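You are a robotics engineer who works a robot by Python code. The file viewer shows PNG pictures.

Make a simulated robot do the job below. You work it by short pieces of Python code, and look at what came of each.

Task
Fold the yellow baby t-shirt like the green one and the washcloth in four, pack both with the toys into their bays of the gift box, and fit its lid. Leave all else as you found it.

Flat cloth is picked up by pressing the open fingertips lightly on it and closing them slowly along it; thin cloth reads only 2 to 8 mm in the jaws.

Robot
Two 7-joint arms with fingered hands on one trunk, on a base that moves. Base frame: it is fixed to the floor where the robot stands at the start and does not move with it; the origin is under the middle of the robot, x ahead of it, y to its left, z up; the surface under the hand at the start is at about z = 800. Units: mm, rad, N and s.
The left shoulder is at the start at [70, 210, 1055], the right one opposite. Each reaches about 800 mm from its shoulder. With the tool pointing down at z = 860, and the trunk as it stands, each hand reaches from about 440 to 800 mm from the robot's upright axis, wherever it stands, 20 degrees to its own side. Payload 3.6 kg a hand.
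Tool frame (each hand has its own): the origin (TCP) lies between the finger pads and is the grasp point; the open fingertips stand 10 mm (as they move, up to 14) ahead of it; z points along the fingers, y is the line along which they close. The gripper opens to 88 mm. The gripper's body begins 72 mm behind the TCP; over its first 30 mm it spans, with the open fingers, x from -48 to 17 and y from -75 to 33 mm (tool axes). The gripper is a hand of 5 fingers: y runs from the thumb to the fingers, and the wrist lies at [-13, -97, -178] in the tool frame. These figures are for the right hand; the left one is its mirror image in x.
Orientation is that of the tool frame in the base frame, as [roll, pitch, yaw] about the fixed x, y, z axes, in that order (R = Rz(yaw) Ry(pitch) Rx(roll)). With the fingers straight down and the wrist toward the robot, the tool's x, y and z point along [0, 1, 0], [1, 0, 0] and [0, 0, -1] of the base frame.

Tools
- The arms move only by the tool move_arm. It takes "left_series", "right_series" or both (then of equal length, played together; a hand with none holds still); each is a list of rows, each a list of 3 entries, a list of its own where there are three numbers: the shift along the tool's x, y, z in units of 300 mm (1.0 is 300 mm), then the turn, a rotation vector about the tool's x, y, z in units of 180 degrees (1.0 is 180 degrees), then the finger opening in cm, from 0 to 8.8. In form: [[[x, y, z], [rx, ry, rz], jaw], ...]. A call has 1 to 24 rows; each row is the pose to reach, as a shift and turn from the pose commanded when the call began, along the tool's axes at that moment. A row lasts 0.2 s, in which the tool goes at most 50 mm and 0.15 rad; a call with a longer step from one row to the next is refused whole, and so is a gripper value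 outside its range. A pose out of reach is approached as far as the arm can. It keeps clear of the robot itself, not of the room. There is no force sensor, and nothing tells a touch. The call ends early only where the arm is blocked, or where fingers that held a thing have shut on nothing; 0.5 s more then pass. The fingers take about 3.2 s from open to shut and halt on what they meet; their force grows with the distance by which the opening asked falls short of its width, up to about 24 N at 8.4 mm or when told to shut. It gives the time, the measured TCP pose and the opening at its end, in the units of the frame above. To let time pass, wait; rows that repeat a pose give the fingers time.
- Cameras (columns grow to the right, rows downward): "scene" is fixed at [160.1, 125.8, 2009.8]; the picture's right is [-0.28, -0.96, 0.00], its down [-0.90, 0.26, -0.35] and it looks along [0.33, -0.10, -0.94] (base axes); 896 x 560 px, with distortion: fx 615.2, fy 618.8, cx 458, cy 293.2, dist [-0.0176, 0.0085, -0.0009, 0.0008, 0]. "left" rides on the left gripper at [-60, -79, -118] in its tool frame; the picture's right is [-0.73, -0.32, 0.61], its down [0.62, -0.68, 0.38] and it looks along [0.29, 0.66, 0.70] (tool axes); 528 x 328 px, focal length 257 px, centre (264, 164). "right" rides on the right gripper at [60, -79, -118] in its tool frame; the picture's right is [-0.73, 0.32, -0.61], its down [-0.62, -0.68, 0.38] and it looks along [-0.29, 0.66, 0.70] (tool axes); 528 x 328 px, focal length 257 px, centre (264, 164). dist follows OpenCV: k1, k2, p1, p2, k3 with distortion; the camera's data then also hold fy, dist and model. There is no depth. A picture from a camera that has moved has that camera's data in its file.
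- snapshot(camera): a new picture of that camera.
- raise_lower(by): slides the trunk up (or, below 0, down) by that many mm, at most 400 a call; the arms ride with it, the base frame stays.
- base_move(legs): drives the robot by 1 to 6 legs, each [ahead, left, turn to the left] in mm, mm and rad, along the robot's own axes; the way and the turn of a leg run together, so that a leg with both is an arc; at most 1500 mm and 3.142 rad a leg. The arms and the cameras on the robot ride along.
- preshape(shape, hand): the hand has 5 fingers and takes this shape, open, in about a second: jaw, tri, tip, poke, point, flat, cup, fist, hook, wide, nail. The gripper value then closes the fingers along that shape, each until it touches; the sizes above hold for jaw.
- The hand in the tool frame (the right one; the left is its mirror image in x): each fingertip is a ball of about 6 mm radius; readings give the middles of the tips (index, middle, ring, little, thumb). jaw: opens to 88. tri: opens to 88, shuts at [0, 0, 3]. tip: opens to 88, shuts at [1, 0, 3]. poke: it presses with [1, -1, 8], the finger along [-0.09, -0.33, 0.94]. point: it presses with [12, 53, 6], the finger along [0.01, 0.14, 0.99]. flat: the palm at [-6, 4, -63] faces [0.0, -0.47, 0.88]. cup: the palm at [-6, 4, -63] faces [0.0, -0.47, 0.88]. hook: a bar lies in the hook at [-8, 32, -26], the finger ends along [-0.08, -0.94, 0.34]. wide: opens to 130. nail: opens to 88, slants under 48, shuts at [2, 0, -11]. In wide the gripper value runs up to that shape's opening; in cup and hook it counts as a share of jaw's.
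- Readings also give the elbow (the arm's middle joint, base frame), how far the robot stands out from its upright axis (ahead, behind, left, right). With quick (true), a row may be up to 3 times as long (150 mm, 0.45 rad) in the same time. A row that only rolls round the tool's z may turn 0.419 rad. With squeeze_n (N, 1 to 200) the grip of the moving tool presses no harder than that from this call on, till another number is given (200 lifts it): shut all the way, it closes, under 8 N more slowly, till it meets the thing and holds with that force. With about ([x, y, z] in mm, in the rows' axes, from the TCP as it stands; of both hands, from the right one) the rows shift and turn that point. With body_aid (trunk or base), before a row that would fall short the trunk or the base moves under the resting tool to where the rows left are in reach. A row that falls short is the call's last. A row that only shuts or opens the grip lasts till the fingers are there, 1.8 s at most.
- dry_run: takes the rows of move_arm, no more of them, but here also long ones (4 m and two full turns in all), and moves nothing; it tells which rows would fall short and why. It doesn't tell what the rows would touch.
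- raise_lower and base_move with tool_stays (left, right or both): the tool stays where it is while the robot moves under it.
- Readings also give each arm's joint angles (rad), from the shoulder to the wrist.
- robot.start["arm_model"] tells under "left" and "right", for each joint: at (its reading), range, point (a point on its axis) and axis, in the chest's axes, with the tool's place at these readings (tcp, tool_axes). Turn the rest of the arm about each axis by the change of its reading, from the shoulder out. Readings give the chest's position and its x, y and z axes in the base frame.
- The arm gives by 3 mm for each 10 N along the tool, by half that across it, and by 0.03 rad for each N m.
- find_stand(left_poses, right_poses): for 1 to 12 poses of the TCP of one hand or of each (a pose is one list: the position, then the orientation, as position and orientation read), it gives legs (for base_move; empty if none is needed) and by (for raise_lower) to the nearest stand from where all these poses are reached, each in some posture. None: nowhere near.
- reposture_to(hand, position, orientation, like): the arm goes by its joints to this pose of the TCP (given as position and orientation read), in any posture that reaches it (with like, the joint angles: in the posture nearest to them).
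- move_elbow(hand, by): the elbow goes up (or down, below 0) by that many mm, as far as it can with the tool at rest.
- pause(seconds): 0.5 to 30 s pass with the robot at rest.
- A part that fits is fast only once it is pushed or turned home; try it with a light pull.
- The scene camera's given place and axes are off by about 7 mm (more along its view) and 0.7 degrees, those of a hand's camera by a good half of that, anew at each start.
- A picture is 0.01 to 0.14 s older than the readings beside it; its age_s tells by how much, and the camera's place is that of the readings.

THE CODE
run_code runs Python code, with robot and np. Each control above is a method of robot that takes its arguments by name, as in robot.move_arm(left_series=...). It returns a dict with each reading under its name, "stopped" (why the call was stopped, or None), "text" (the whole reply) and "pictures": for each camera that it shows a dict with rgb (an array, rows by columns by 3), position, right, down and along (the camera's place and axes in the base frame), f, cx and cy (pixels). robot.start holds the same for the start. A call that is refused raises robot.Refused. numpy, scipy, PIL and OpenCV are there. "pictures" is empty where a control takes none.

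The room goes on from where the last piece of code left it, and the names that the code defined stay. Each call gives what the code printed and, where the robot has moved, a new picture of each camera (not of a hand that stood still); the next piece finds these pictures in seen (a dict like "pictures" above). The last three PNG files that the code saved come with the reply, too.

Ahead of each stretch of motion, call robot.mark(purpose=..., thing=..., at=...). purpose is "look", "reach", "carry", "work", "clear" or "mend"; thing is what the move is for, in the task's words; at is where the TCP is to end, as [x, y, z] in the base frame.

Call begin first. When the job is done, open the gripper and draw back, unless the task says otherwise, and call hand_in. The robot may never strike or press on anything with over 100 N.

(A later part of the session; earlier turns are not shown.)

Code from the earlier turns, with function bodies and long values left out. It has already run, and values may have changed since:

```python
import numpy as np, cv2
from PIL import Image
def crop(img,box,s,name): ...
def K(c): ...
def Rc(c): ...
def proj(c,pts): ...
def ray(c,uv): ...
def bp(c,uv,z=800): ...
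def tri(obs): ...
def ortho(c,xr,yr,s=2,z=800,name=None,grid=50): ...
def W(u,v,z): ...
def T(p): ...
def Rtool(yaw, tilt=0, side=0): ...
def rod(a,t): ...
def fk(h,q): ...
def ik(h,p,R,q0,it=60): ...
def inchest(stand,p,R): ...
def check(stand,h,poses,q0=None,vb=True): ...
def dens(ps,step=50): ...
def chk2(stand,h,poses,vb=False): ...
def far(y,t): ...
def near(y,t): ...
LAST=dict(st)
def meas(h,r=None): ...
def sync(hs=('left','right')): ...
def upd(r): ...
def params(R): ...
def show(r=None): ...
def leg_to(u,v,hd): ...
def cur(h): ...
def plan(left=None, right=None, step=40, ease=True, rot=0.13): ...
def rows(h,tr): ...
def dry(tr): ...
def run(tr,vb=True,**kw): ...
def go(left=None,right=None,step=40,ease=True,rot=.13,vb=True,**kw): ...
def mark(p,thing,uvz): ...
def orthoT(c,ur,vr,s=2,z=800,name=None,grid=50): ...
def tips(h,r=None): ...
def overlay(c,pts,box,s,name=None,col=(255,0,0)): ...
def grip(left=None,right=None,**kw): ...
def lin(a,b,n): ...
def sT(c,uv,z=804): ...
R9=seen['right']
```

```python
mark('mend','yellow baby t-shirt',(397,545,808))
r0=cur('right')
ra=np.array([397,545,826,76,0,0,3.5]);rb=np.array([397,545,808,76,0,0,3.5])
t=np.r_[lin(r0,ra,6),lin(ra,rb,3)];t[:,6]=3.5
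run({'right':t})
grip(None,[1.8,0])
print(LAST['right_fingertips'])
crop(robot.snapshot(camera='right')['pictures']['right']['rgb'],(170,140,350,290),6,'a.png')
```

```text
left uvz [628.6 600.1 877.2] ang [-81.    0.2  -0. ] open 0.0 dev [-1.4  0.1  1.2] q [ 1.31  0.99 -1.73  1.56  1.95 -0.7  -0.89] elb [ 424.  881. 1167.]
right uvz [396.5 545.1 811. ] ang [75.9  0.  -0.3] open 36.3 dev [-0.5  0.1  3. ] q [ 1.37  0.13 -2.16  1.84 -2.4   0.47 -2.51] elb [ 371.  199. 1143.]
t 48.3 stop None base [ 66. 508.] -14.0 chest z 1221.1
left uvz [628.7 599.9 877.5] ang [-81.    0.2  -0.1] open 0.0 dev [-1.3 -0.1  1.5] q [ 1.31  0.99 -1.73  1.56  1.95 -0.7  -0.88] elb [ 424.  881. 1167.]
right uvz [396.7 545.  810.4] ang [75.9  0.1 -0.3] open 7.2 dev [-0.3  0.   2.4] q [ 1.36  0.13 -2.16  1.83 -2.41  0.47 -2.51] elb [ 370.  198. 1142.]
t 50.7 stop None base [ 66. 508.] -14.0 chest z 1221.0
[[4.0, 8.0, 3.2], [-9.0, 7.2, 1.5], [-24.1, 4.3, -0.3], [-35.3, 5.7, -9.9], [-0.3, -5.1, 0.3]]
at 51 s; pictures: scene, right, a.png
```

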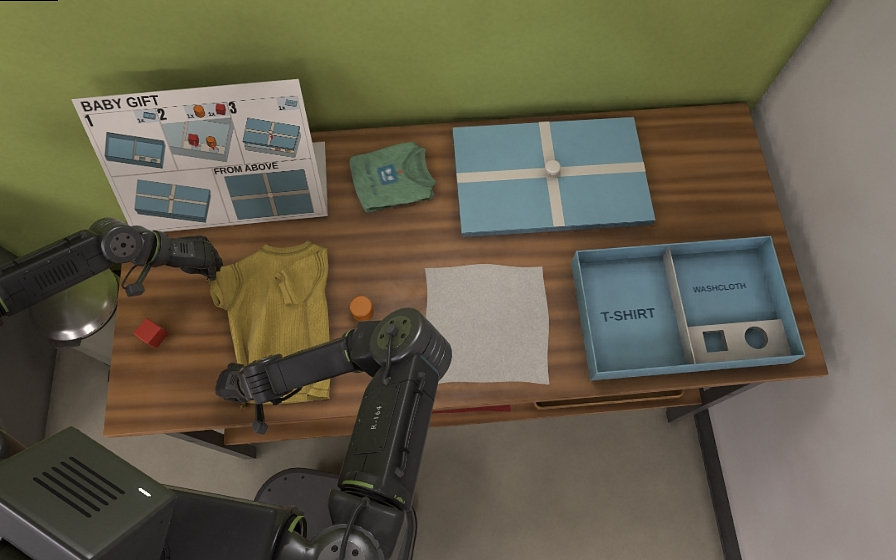

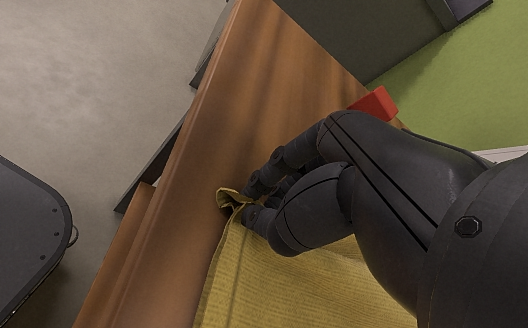

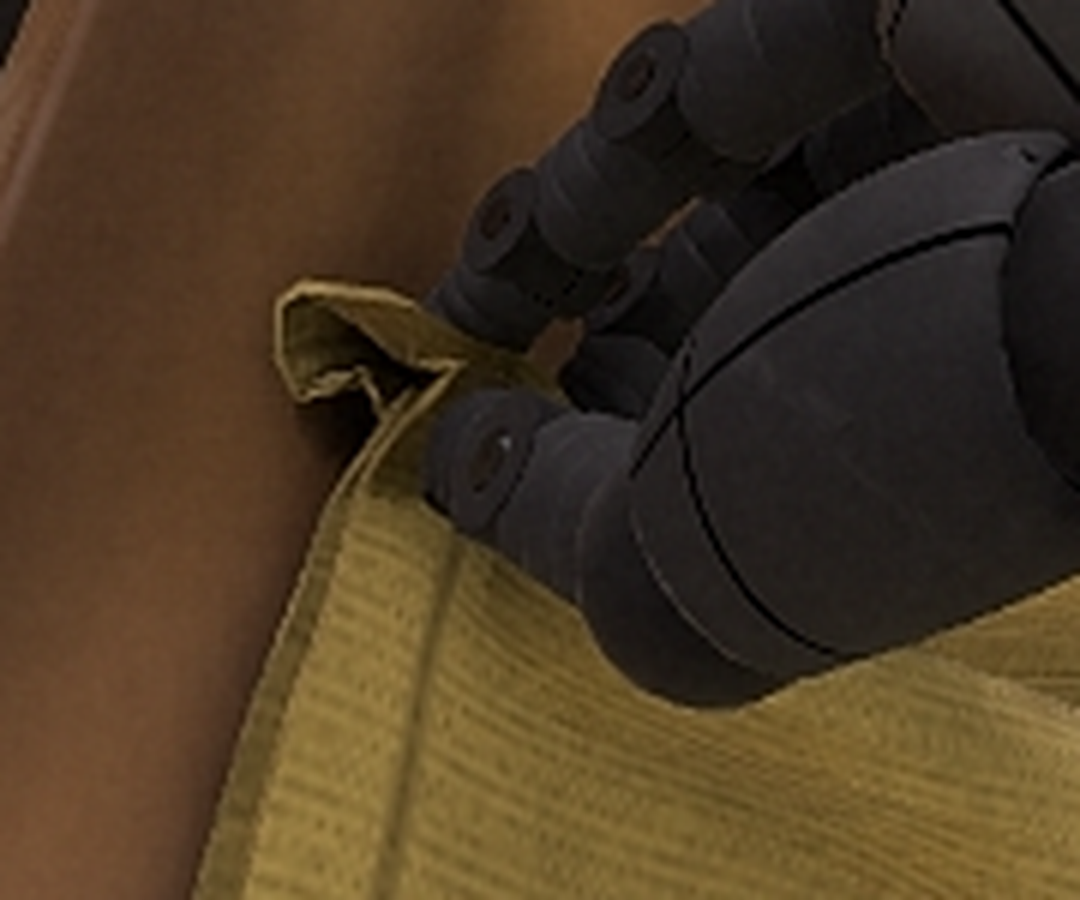

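```python
mark('work','yellow baby t-shirt',(643,450,832))
go([(634,560,895,-82,0,0,0),(638,505,893,-83,0,0,0),(641,467,862,-84,0,0,0),(643,450,832,-85,0,0,0)],
   [(397,540,828,77,3,0,0),(398,524,838,79,8,0,0),(399,512,832,81,13,0,0),(400,506,823,82,16,0,0)],step=16)
S9=robot.snapshot(camera='scene')['pictures']['scene']
orthoT(S9,(350,780),(320,720),2,808,'a.png')
crop(robot.snapshot(camera='right')['pictures']['right']['rgb'],(170,140,350,328),5,'b.png')
```

```text
left uvz [641.8 449.1 833.8] ang [-84.8   0.1   0. ] open 0.0 dev [-1.2 -0.9  1.8] q [ 1.26  0.53 -1.75  1.23  1.91 -0.63 -0.8 ] elb [ 475.  757. 1131.]
right uvz [399.3 506.1 823.9] ang [82.1 15.8  0.1] open 0.0 dev [-0.7  0.1  0.9] q [ 1.36  0.36 -2.2   1.87 -2.51  0.08 -2.65] elb [ 341.  132. 1141.]
t 54.9 stop None base [ 66. 508.] -14.0 chest z 1220.3
at 55 s; pictures: scene, right, left, a.png, b.png
```

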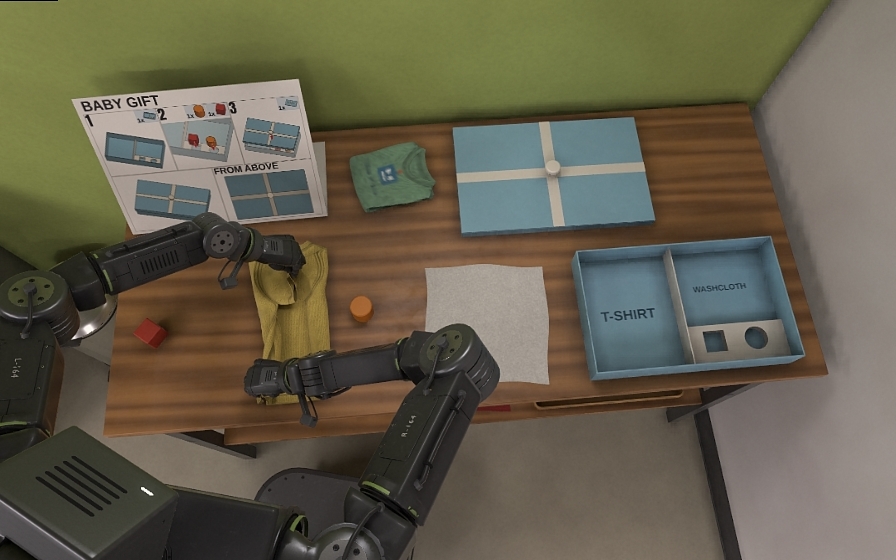

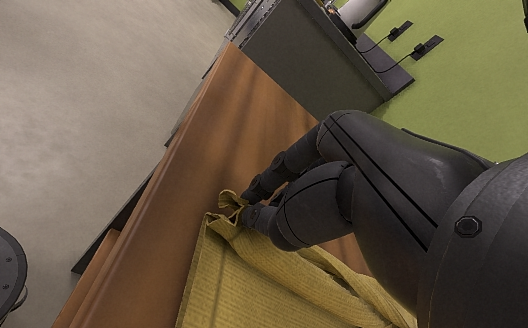

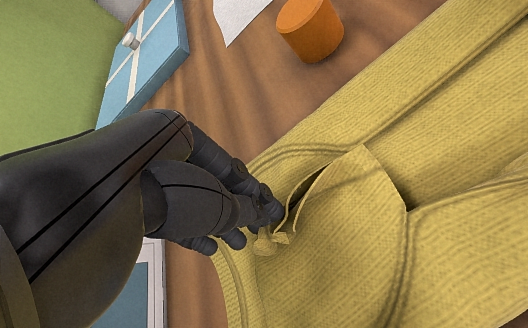

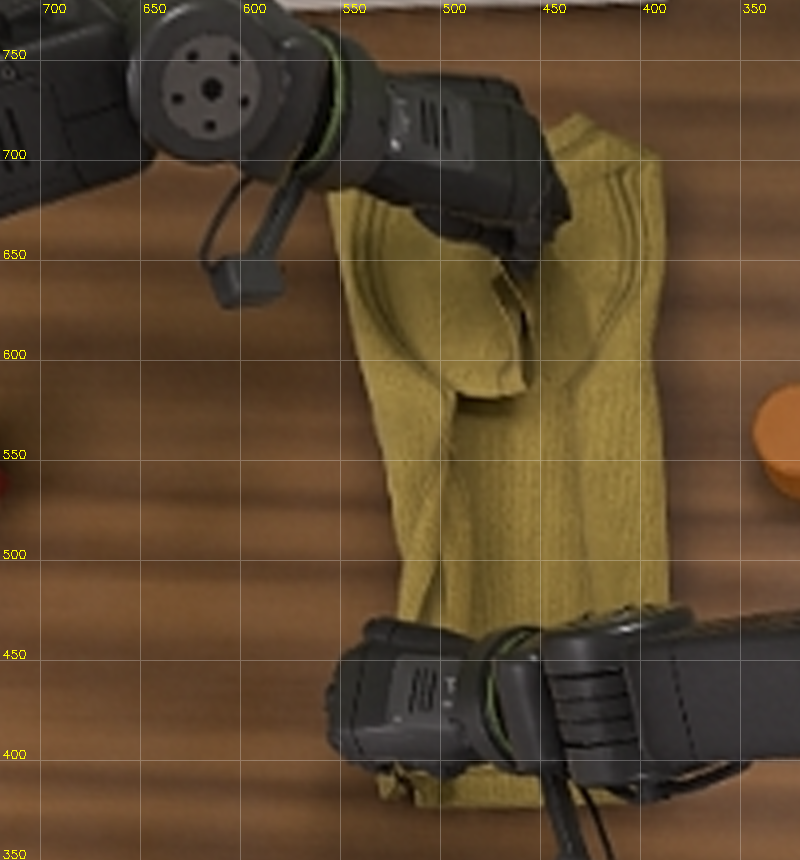

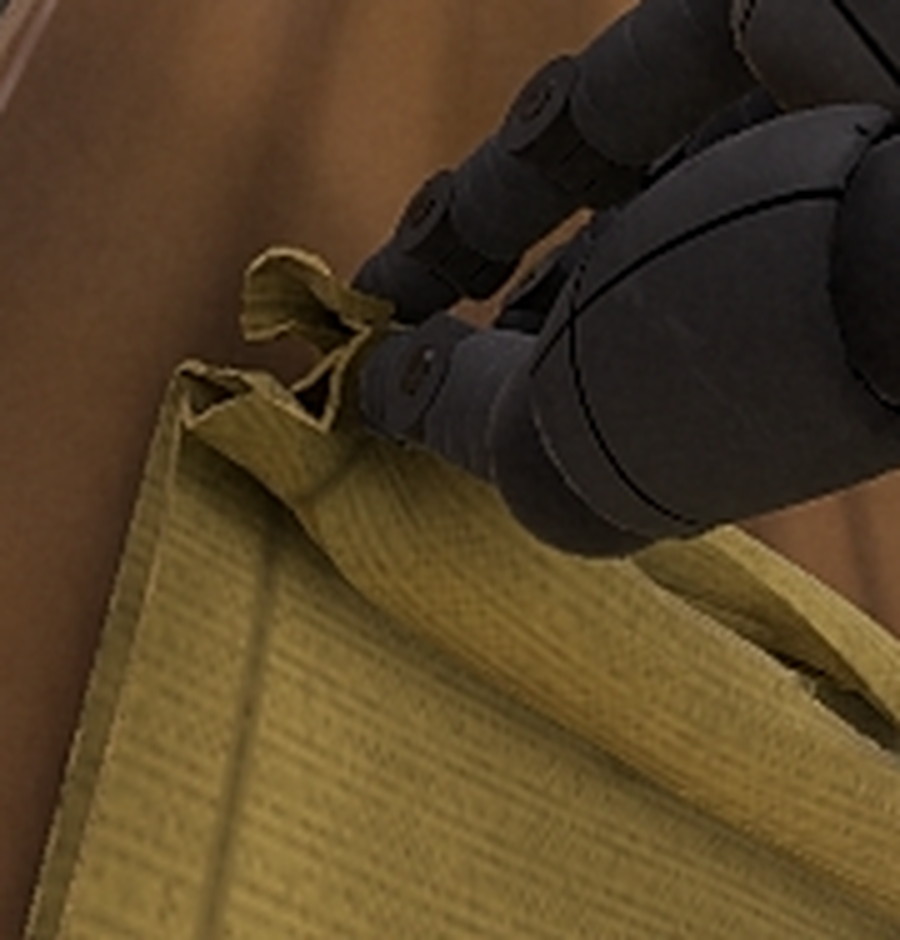

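```python
l0=cur('left');r0=cur('right')
la=np.array([645,431,830,-85,0,0,0]);ra=np.array([400,514,824,82,16,0,0])
lb=np.array([645,428,830,-85,0,0,3.2]);rb=np.array([400,516,824,82,14,0,3.6])
lc=np.array([648,402,834,-85,0,0,3.2]);rc=np.array([402,462,822,82,4,0,3.6])
ld=np.array([650,400,865,-80,0,0,3.2]);rd=np.array([404,450,858,78,0,0,3.6])
tl=np.r_[lin(l0,la,3),lin(la,lb,6),lin(lb,lc,6),lin(lc,ld,3)];tr_=np.r_[lin(r0,ra,3),lin(ra,rb,6),lin(rb,rc,6),lin(rc,rd,3)]
tl[3:9,6]=np.linspace(1.3,3.2,6);tr_[3:9,6]=np.linspace(1.3,3.6,6)
run({'left':tl,'right':tr_})
S9=robot.snapshot(camera='scene')['pictures']['scene']
orthoT(S9,(350,780),(320,720),2,808,'a.png');
```

```text
left uvz [648.3 399.  866.3] ang [-80.1   0.1   0. ] open 31.0 dev [-1.7 -1.   1.3] q [ 1.36  0.42 -1.82  1.22  1.84 -0.6  -0.55] elb [ 486.  721. 1154.]
right uvz [403.4 449.8 859. ] ang [77.8  0.1 -0.3] open 35.5 dev [-0.6 -0.2  1. ] q [ 1.68  0.32 -2.35  2.04 -2.33  0.25 -2.54] elb [ 356.  138. 1233.]
t 58.9 stop None base [ 66. 508.] -14.0 chest z 1220.0
at 59 s; pictures: scene, right, left, a.png
```

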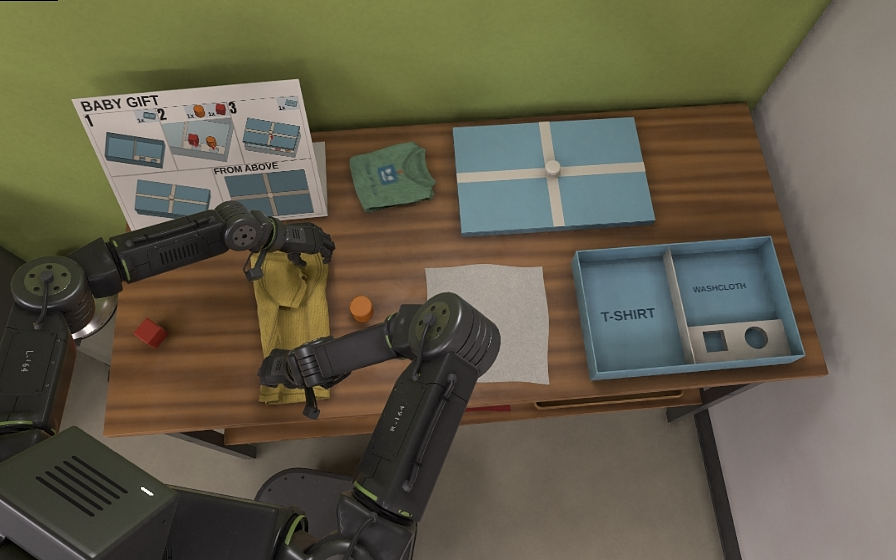

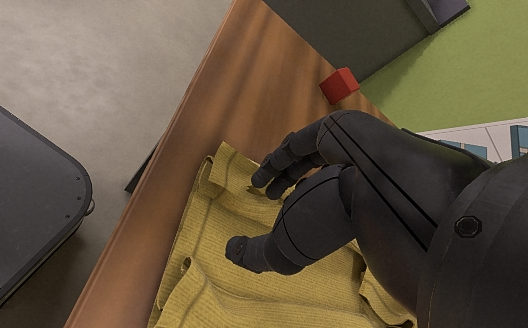

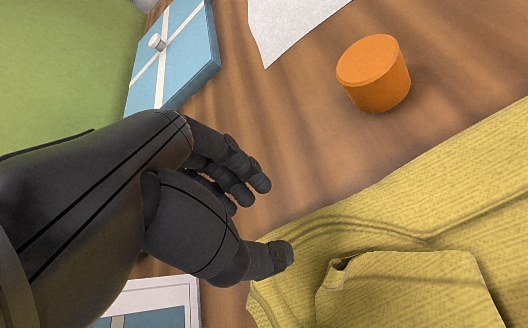

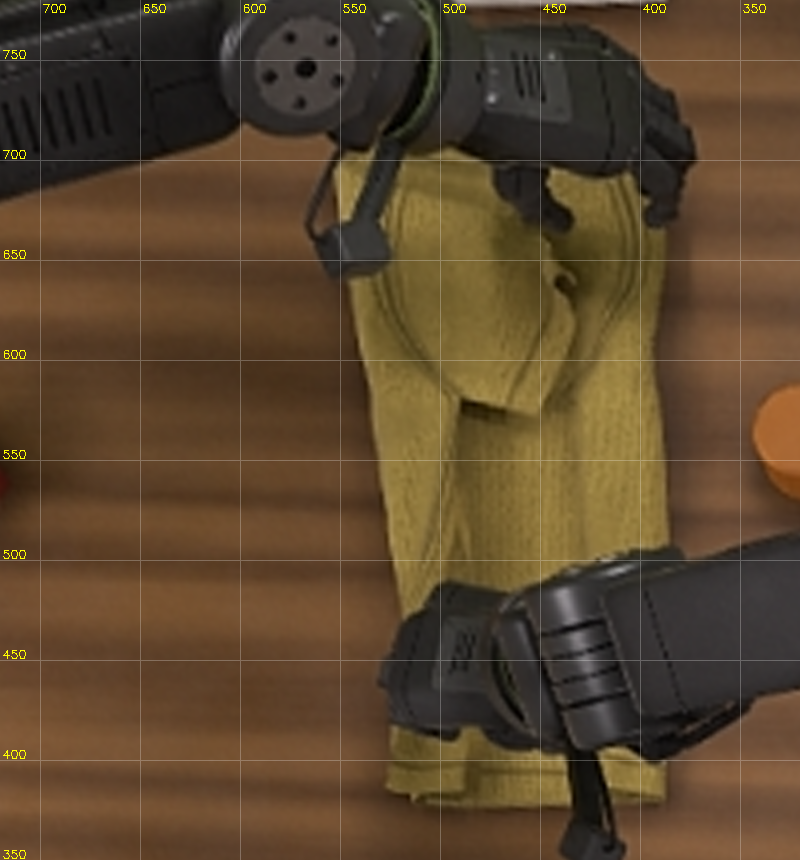

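```python
crop(seen['right']['rgb'],(130,120,430,328),4.5,'a.png')
S=(66,508,-14,1220)
for S in [(66,508,-14,1220),(66,470,0,1220),(90,470,0,1200),(60,460,0,1150),(40,460,0,1220)]:
  for yl,yr in((-30,30),(-45,45),(-20,20)):
    print(S,yl,chk2(S,'left',[(700,522,812,yl),(660,520,920,yl),(545,510,970,yl),(440,502,920,yl),(392,500,830,yl)]),chk2(S,'right',[(700,412,812,yr),(660,410,920,yr),(545,402,970,yr),(440,395,920,yr),(392,392,830,yr)]))
```

```text
(66, 508, -14, 1220) -30 (0.0, (6, (392, 500, 830))) (-1.05, (7, (700, 412, 812)))
(66, 508, -14, 1220) -45 (0.07, (4, (440, 502, 920))) (-3.21, (4, (700, 412, 812)))
(66, 508, -14, 1220) -20 (-0.54, (6, (392, 500, 830))) (-0.23, (5, (392, 392, 830)))
(66, 470, 0, 1220) -30 (0.14, (6, (392, 500, 830))) (-0.52, (5, (392, 392, 830)))
(66, 470, 0, 1220) -45 (0.2, (4, (440, 502, 920))) (-1.12, (7, (700, 412, 812)))
(66, 470, 0, 1220) -20 (0.0, (6, (392, 500, 830))) (-0.62, (5, (392, 392, 830)))
(90, 470, 0, 1200) -30 (0.05, (6, (392, 500, 830))) (-0.61, (5, (392, 392, 830)))
(90, 470, 0, 1200) -45 (0.09, (4, (440, 502, 920))) (-0.26, (7, (700, 412, 812)))
(90, 470, 0, 1200) -20 (-0.31, (6, (392, 500, 830))) (-0.6, (5, (392, 392, 830)))
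(60, 460, 0, 1150) -30 (0.06, (4, (416, 501, 875))) (0.03, (4, (416, 393, 875)))
(60, 460, 0, 1150) -45 (0.09, (4, (416, 501, 875))) (-0.65, (7, (700, 412, 812)))
(60, 460, 0, 1150) -20 (0.0, (6, (392, 500, 830))) (0.02, (4, (416, 393, 875)))
(40, 460, 0, 1220) -30 (0.22, (6, (416, 501, 875))) (-0.27, (5, (392, 392, 830)))
(40, 460, 0, 1220) -45 (0.2, (4, (700, 522, 812))) (-2.0, (7, (700, 412, 812)))
(40, 460, 0, 1220) -20 (0.08, (6, (392, 500, 830))) (-0.38, (5, (392, 392, 830)))
at 59 s; pictures: a.png
```

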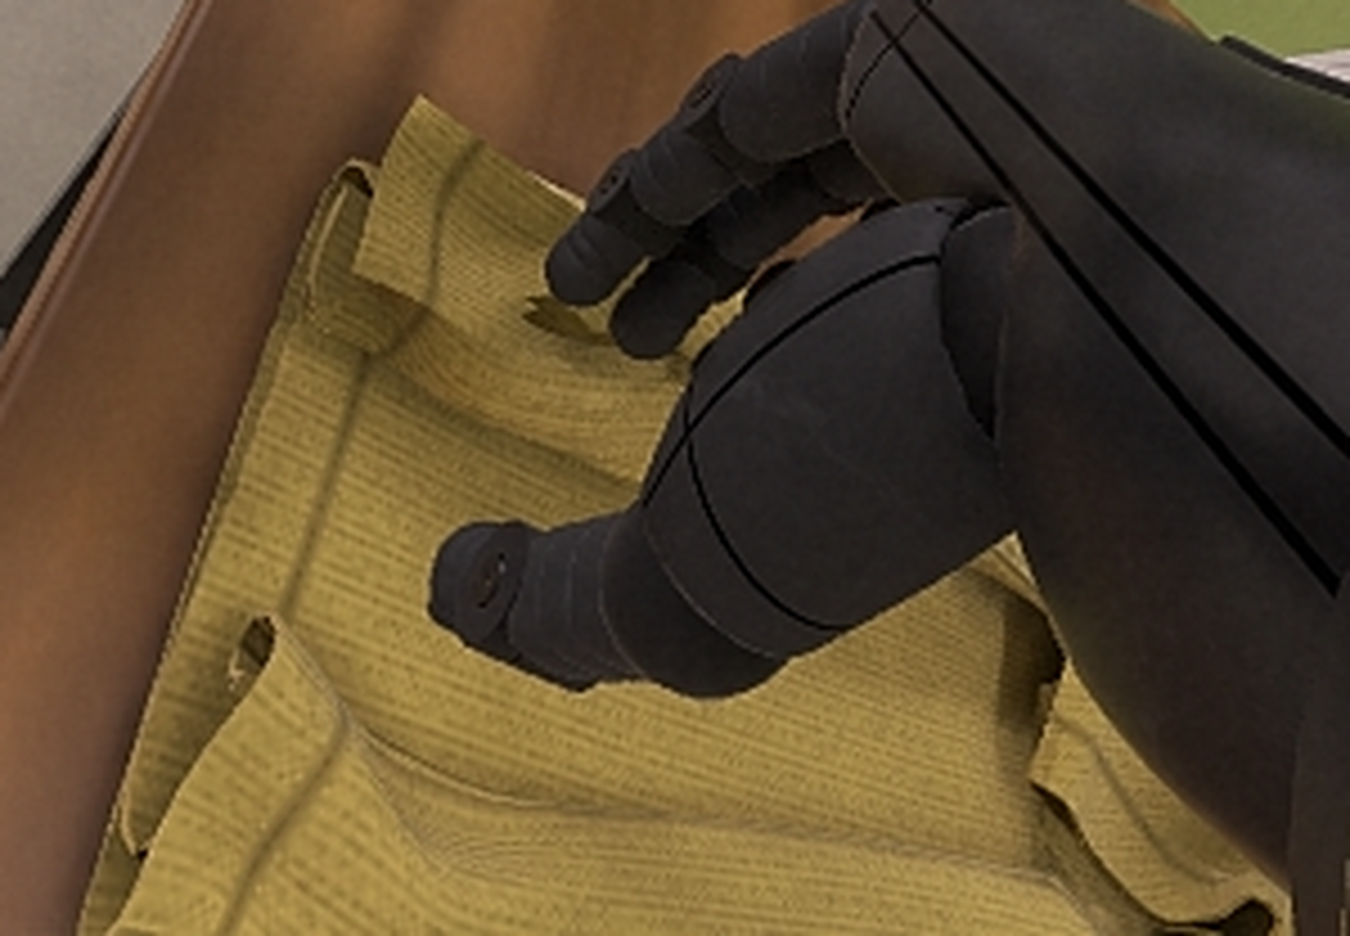

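```python
def fix(c,k):
    c=dict(c)
    if k=='right': c['cx']=c['cx']-5;c['cy']=c['cy']-.5
    if k=='left': c['cx']=c['cx']-2.4;c['cy']=c['cy']+2
    if k=='scene': c['position']=c['position']-W(3.5,4.5,0)
    return c
Rr=fix(seen['right'],'right');Ss=fix(seen['scene'],'scene')
crop(Ss['rgb'],(240,330,340,420),12,'a.png')
for nm,uv in dict(corner=(420,97),inner=(354,272),fold=(350,160),f1=(272,618)).items():
    print(nm,[T(bp(Rr,(130+uv[0]/4.5,120+uv[1]/4.5),z)).round() for z in (805,815,825,835)])
print([T(bp(Ss,(258,401.5),z)).round() for z in (805,815,825,835)])
print([T(bp(Ss,(277,401),z)).round() for z in (805,815,825,835)])
```

```text
corner [array([391., 528., 805.]), array([387., 520., 815.]), array([383., 512., 825.]), array([380., 503., 835.])]
inner [array([389., 486., 805.]), array([386., 480., 815.]), array([382., 474., 825.]), array([378., 468., 835.])]
fold [array([382., 507., 805.]), array([379., 500., 815.]), array([375., 492., 825.]), array([372., 485., 835.])]
f1 [array([394., 427., 805.]), array([390., 425., 815.]), array([386., 422., 825.]), array([382., 420., 835.])]
[array([381., 524., 805.]), array([379., 521., 815.]), array([377., 518., 825.]), array([375., 515., 835.])]
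[array([379., 487., 805.]), array([377., 484., 815.]), array([375., 481., 825.]), array([373., 478., 835.])]
at 59 s; pictures: a.png
```

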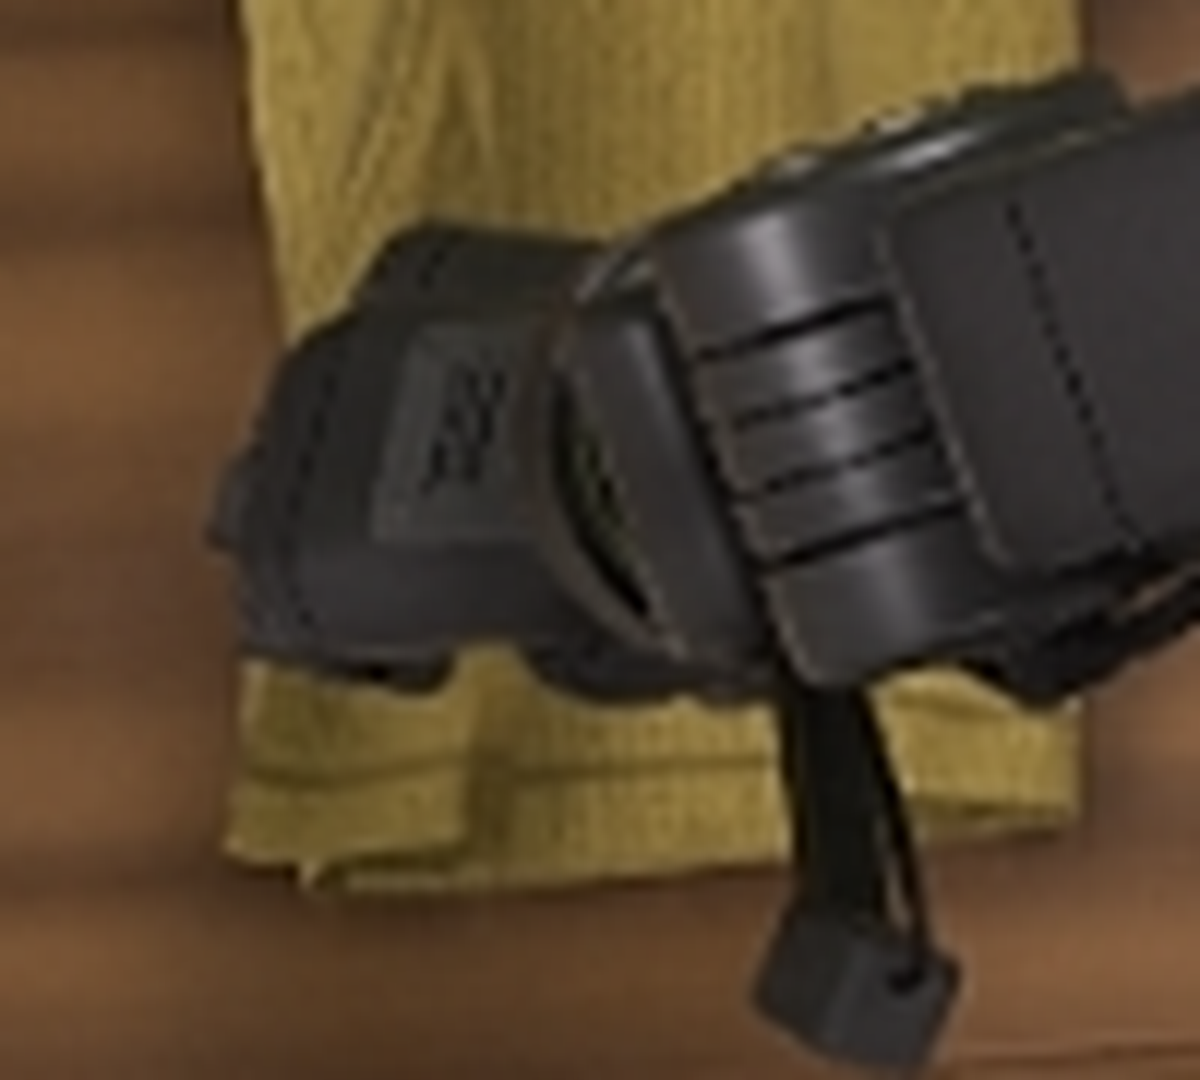

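```python
mark('mend','yellow baby t-shirt',(400,520,826))
go(None,[(402,500,850,80,0,0,3.6),(400,520,838,82,0,0,3.6)],step=25)
Rr2=fix(robot.snapshot(camera='right')['pictures']['right'],'right')
crop(Rr2['rgb'],(160,150,380,328),6,'a.png')
```

```text
left uvz [648.4 399.2 866.3] ang [-80.1   0.1   0. ] open 31.0 dev [-1.6 -0.8  1.3] q [ 1.36  0.42 -1.81  1.21  1.84 -0.6  -0.55] elb [ 486.  721. 1154.]
right uvz [399.6 520.1 839.2] ang [82.   0.1 -0.1] open 35.5 dev [-0.4  0.1  1.2] q [ 1.59  0.11 -2.29  1.9  -2.3   0.28 -2.53] elb [ 381.  200. 1207.]
t 60.5 stop None base [ 66. 508.] -14.0 chest z 1220.1
at 61 s; pictures: scene, right, a.png
```

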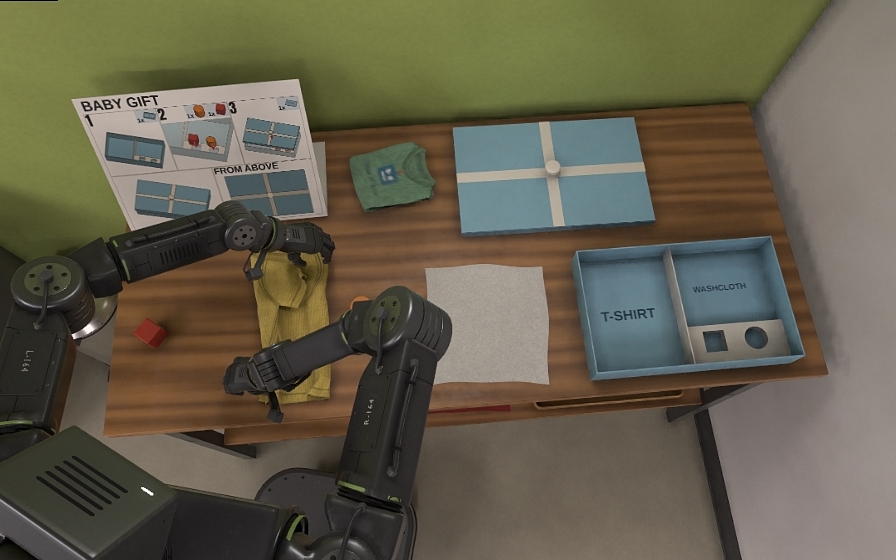

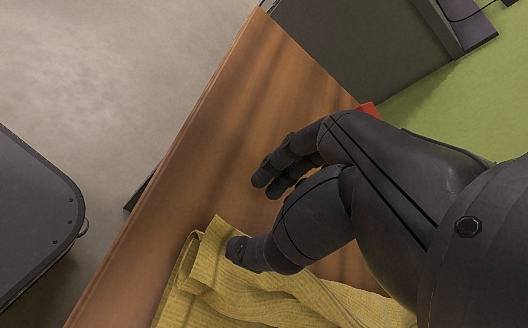

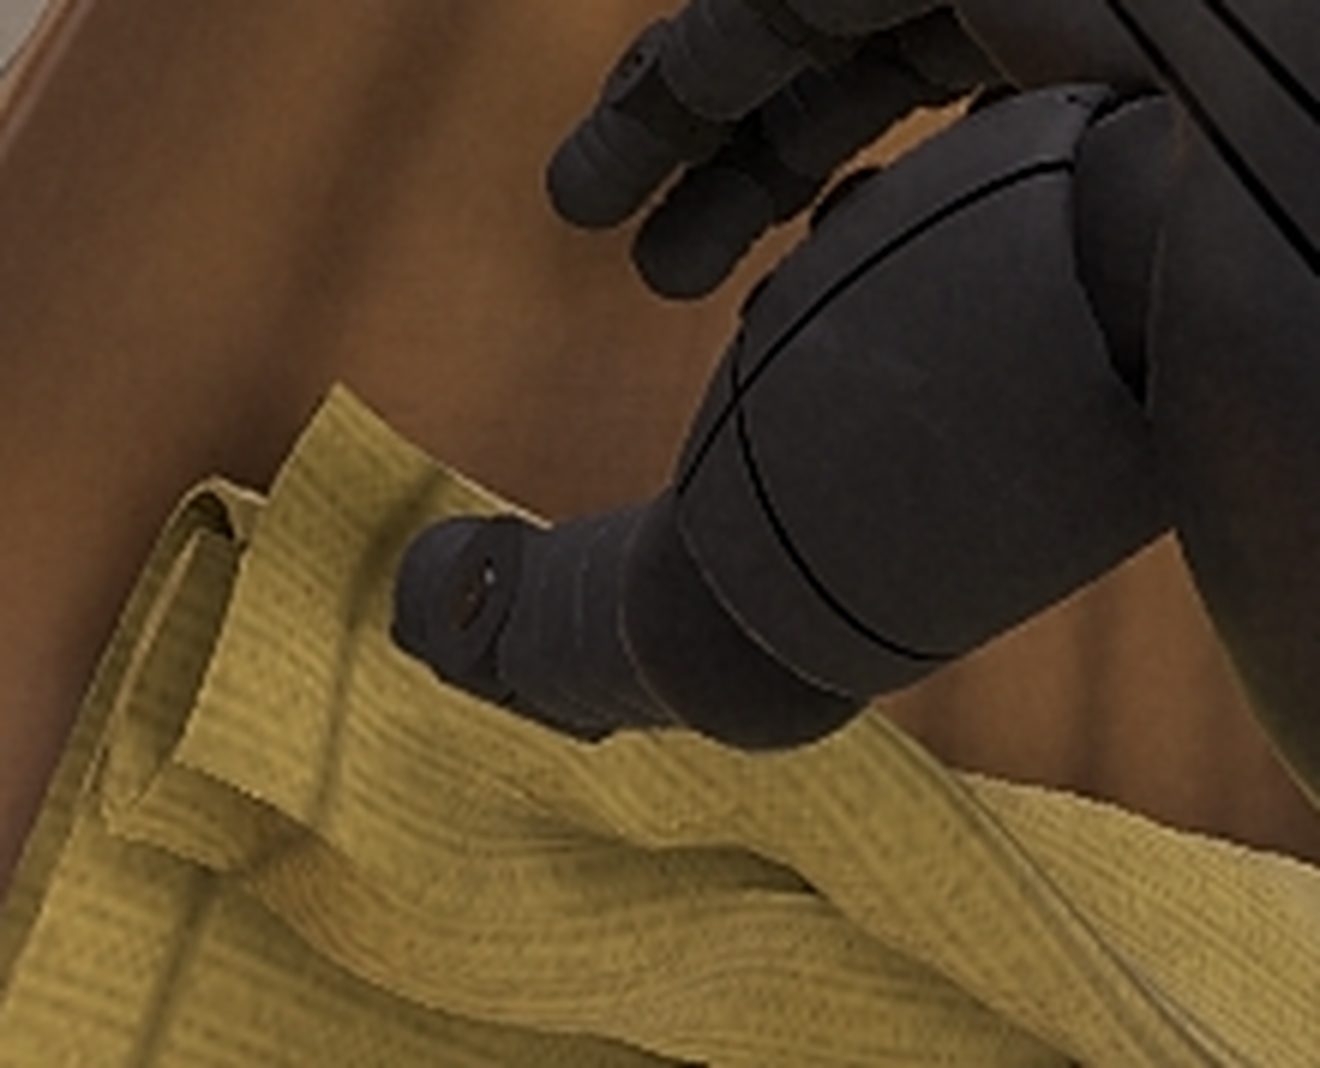

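```python
for nm,a,b in[('corner',(420,97),(339,382)),('inner',(354,272),(176,766)),('fold',(350,160),(215,478)),('hemline',(478,143),(445,467)),('low',(296,322),(105,830))]:
    p,e=tri([(Rr,(130+a[0]/4.5,120+a[1]/4.5)),(Rr2,(160+b[0]/6,150+b[1]/6))]);print(nm,T(p).round(1),np.round(e,1))
```

```text
corner [386.1 518.4 816.7] [0.4 0.4]
inner [384.3 479.1 816.6] [0.6 0.6]
fold [382.6 509.4 801.3] [0.2 0.2]
hemline [399.3 514.6 818.8] [0. 0.]
low [384.4 474.7 801.3] [0.8 0.8]
at 61 s; pictures: none, as the robot has not moved
```

```python
def sc_(v,z,t=-25): 
    a=np.radians(-t); return (394,v-23*np.cos(a)+3*np.sin(a),z+3*np.cos(a)+23*np.sin(a),82,t,0,3.6)
tr=plan(None,[sc_(540,826,-18),sc_(534,816),sc_(518,815),sc_(503,819),sc_(480,824),sc_(440,822),sc_(428,845,-15)],step=11,rot=.1)
print(len(tr['right']))
r=robot.dry_run(right_series=rows('right',tr['right'][:24]));print(r['text'][:200])
if 'every row' in r['text']:
    run(tr)
    crop(robot.snapshot(camera='right')['pictures']['right']['rgb'],(130,100,430,328),4.5,'a.png')
```

```text
17
every row is in reach
right fingertips at the last pose, as now bent (base frame): [[469.0, 343.0, 846.0], [482.0, 338.0, 846.0], [496.0, 334.0, 849.0], [510.0, 334.0, 858.0], [458.0, 297.0, 858.0]]
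left uvz [648.4 399.  866.1] ang [-80.1   0.1   0. ] open 31.0 dev [-1.6 -1.   1.1] q [ 1.37  0.42 -1.82  1.22  1.84 -0.61 -0.55] elb [ 486.  721. 1153.]
right uvz [393.5 406.3 855.5] ang [ 82.  -14.8  -0.2] open 35.5 dev [-0.5 -0.3  1.6] q [ 1.72  0.33 -2.32  2.06 -1.88  0.51 -3.  ] elb [ 355.  137. 1242.]
t 64.4 stop None base [ 66. 508.] -14.0 chest z 1218.6
at 64 s; pictures: scene, right, a.png
```

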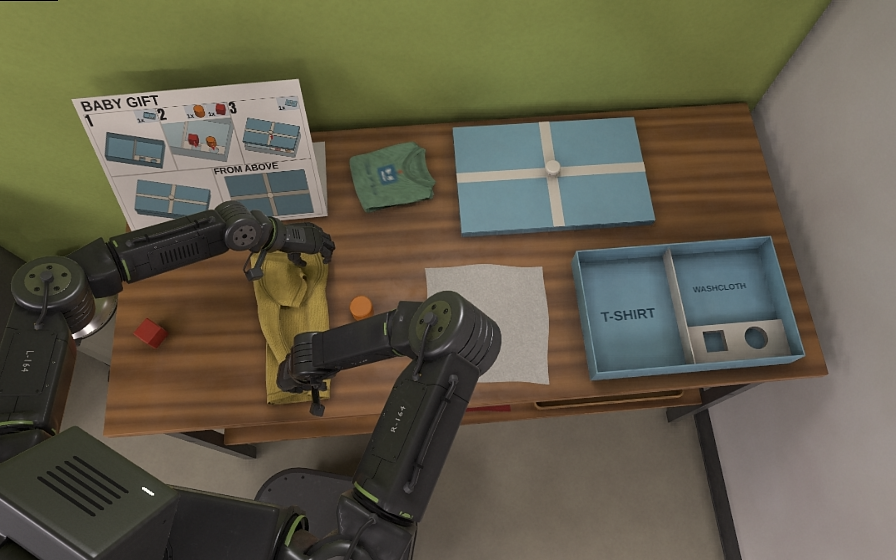

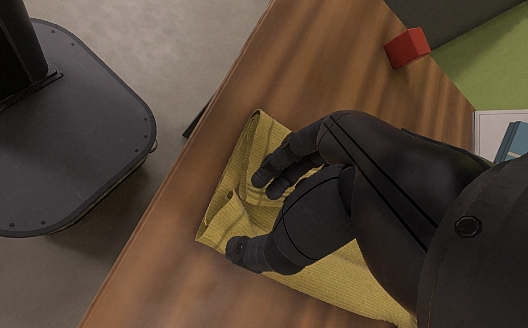

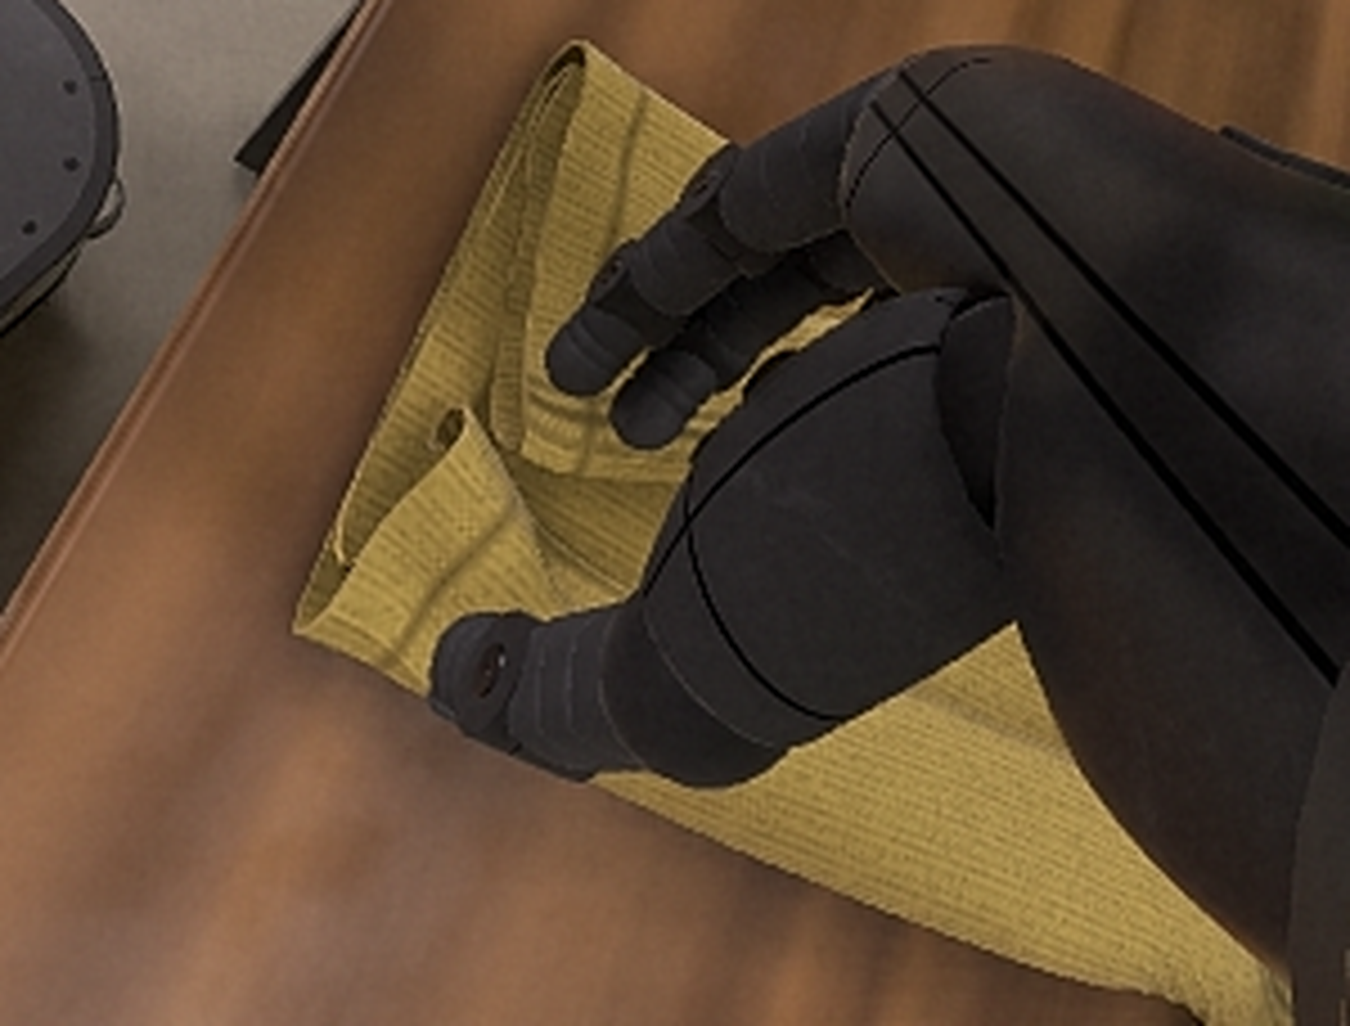

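```python
def HF(v0,v1,y): return [(680,v0,812,y,0,0,3.6),(668,v0,860,y,0,0,0),(620,v0,915,y,0,0,0),(560,(v0+v1)/2,928,y,0,0,0),(490,v1,895,y,0,0,0),(450,v1,835,y,0,0,0),(400,v1,830,y,0,0,3)]
for yl,yr in((-22,22),(-30,15)):
    tr=plan([(670,500,865,-45,0,0,3.6),(680,526,845,yl,0,0,3.6)]+HF(526,508,yl),[(500,395,880,50,0,0,3.6),(680,406,845,yr,0,0,3.6)]+HF(406,388,yr))
    n=len(tr['left']);idx=np.linspace(0,n-1,24).round().astype(int)
    r=robot.dry_run(**{h+'_series':rows(h,t[idx]) for h,t in tr.items()});print(r['text'][:600]); print(tr['right'][idx][:,:4].round().tolist())
```

```text
right hand would fall short: row 23, 24 (row 23: joint 5 at its end (1 is at the shoulder); short by 4.0 mm and 0.0 rad; another posture of the arm reaches the last pose; with body_aid the robot looks for a place from which the rows are in reach)
left fingertips at the last pose, as now bent (base frame): [[508.0, 402.0, 828.0], [516.0, 413.0, 828.0], [523.0, 425.0, 831.0], [532.0, 435.0, 841.0], [474.0, 430.0, 828.0]]
right fingertips at the last pose, as now bent (base frame): [[491.0, 310.0, 828.0], [494.0, 296.0, 828.0], [496.0, 282.0, 831.0], [501.0, 270.0, 841.0], [445.0, 296.0, 828.0]]
[[401.0, 404.0, 859.0, 79.0], [416.0, 401.0, 867.0, 73.0], [436.0, 398.0, 874.0, 66.0], [460.0, 396.0, 878.0, 60.0], [488.0, 395.0, 880.0, 53.0], [523.0, 396.0, 879.0, 45.0], [523.0, 396.0, 879.0, 45.0], [562.0, 398.0, 876.0, 39.0], [601.0, 400.0, 872.0, 33.0], [639.0, 403.0, 865.0, 28.0], [676.0, 406.0, 852.0, 23.0], [680.0, 406.0, 815.0, 22.0], [672.0, 406.0, 847.0, 22.0], [656.0, 406.0, 882.0, 22.0], [629.0, 406.0, 910.0, 22.0], [592.0, 403.0, 924.0, 22.0], [554.0, 396.0, 928.0, 22.0], [518.0, 391.0, 915.0, 22.0], [518.0, 391.0, 915.0, 22.0], [487.0, 388.0, 892.0, 22.0], [468.0, 388.0, 857.0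, 22.0], [441.0, 388.0, 833.0, 22.0], [412.0, 388.0, 830.0, 22.0], [400.0, 388.0, 830.0, 22.0]]
right hand would fall short: row 23, 24 (row 23: joint 5 at its end (1 is at the shoulder); short by 18.0 mm and 0.0 rad; another posture of the arm reaches the last pose; with body_aid the robot looks for a place from which the rows are in reach)
left fingertips at the last pose, as now bent (base frame): [[505.0, 400.0, 828.0], [515.0, 410.0, 828.0], [524.0, 421.0, 831.0], [534.0, 429.0, 841.0], [476.0, 432.0, 828.0]]
right fingertips at the last pose, as now bent (base frame): [[492.0, 307.0, 828.0], [493.0, 293.0, 828.0], [494.0, 279.0, 831.0], [497.0, 266.0, 841.0], [445.0, 299.0, 828.0]]
[[401.0, 405.0, 859.0, 79.0], [415.0, 401.0, 867.0, 74.0], [434.0, 398.0, 873.0, 68.0], [458.0, 396.0, 877.0, 61.0], [485.0, 395.0, 880.0, 54.0], [515.0, 395.0, 880.0, 46.0], [515.0, 395.0, 880.0, 46.0], [551.0, 397.0, 877.0, 39.0], [590.0, 399.0, 874.0, 32.0], [629.0, 402.0, 868.0, 24.0], [667.0, 405.0, 857.0, 17.0], [680.0, 406.0, 823.0, 15.0], [674.0, 406.0, 839.0, 15.0], [660.0, 406.0, 876.0, 15.0], [634.0, 406.0, 907.0, 15.0], [597.0, 404.0, 922.0, 15.0], [559.0, 397.0, 928.0, 15.0], [521.0, 391.0, 916.0, 15.0], [521.0, 391.0, 916.0, 15.0], [488.0, 388.0, 894.0, 15.0], [469.0, 388.0, 859.0, 15.0], [442.0, 388.0, 833.0, 15.0], [412.0, 388.0, 830.0, 15.0], [400.0, 388.0, 830.0, 15.0]]
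at 64 s; pictures: scene
```

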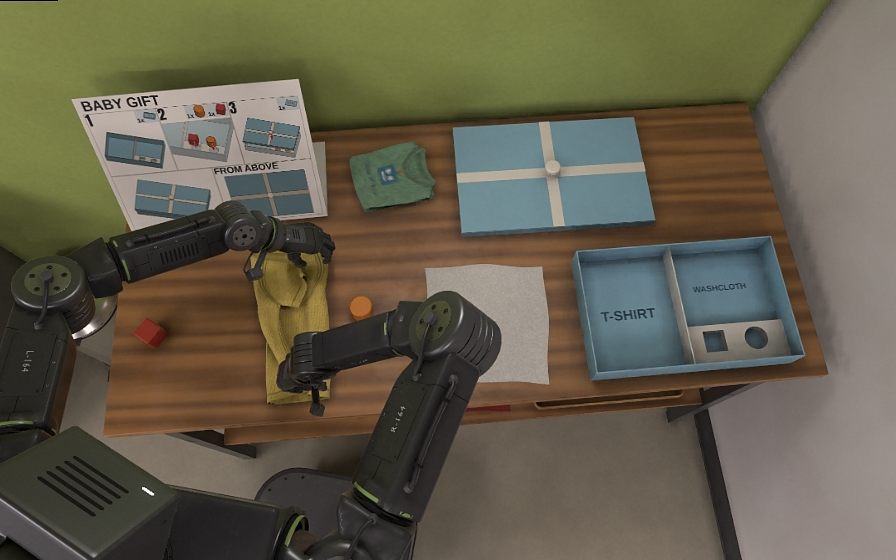

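```python
mark('reach','yellow baby t-shirt',(680,406,812))
go([(672,500,868,-45,0,0,3.8),(680,526,845,-22,0,0,3.8)],[(500,395,880,52,-5,0,3.8),(680,406,845,22,0,0,3.8)],step=42)
def cams():
    out={}
    for k in('scene','left','right'): out[k]=fix(robot.snapshot(camera=k)['pictures'][k],k)
    return out
C=cams()
ims=[]
for h in('left','right'):
    t=tips(h);g=t.copy();g[:,2]=810
    ims.append(overlay(C[h],np.r_[t,g],(130,80,400,328),3.2))
Image.fromarray(np.hstack(ims)).save('a.png')
Image.fromarray(np.hstack([orthoT(C[k],(350,780),(340,600),2,808) for k in('scene','left','right')])).save('b.png')
```

```text
left uvz [678.8 525.8 847. ] ang [-22.1   0.1   0. ] open 37.4 dev [-1.2 -0.2  2. ] q [ 1.38  0.69 -1.92  1.58  0.7  -0.75  1.24] elb [ 468.  803. 1162.]
right uvz [679.  406.3 846.6] ang [22.2  0.1 -0.1] open 37.4 dev [-1.   0.3  1.6] q [ 1.41  0.1  -2.02  1.06 -1.92  0.51 -2.48] elb [ 377.  207. 1159.]
t 68.0 stop None base [ 66. 508.] -14.0 chest z 1220.9
at 68 s; pictures: scene, right, left, a.png, b.png
```

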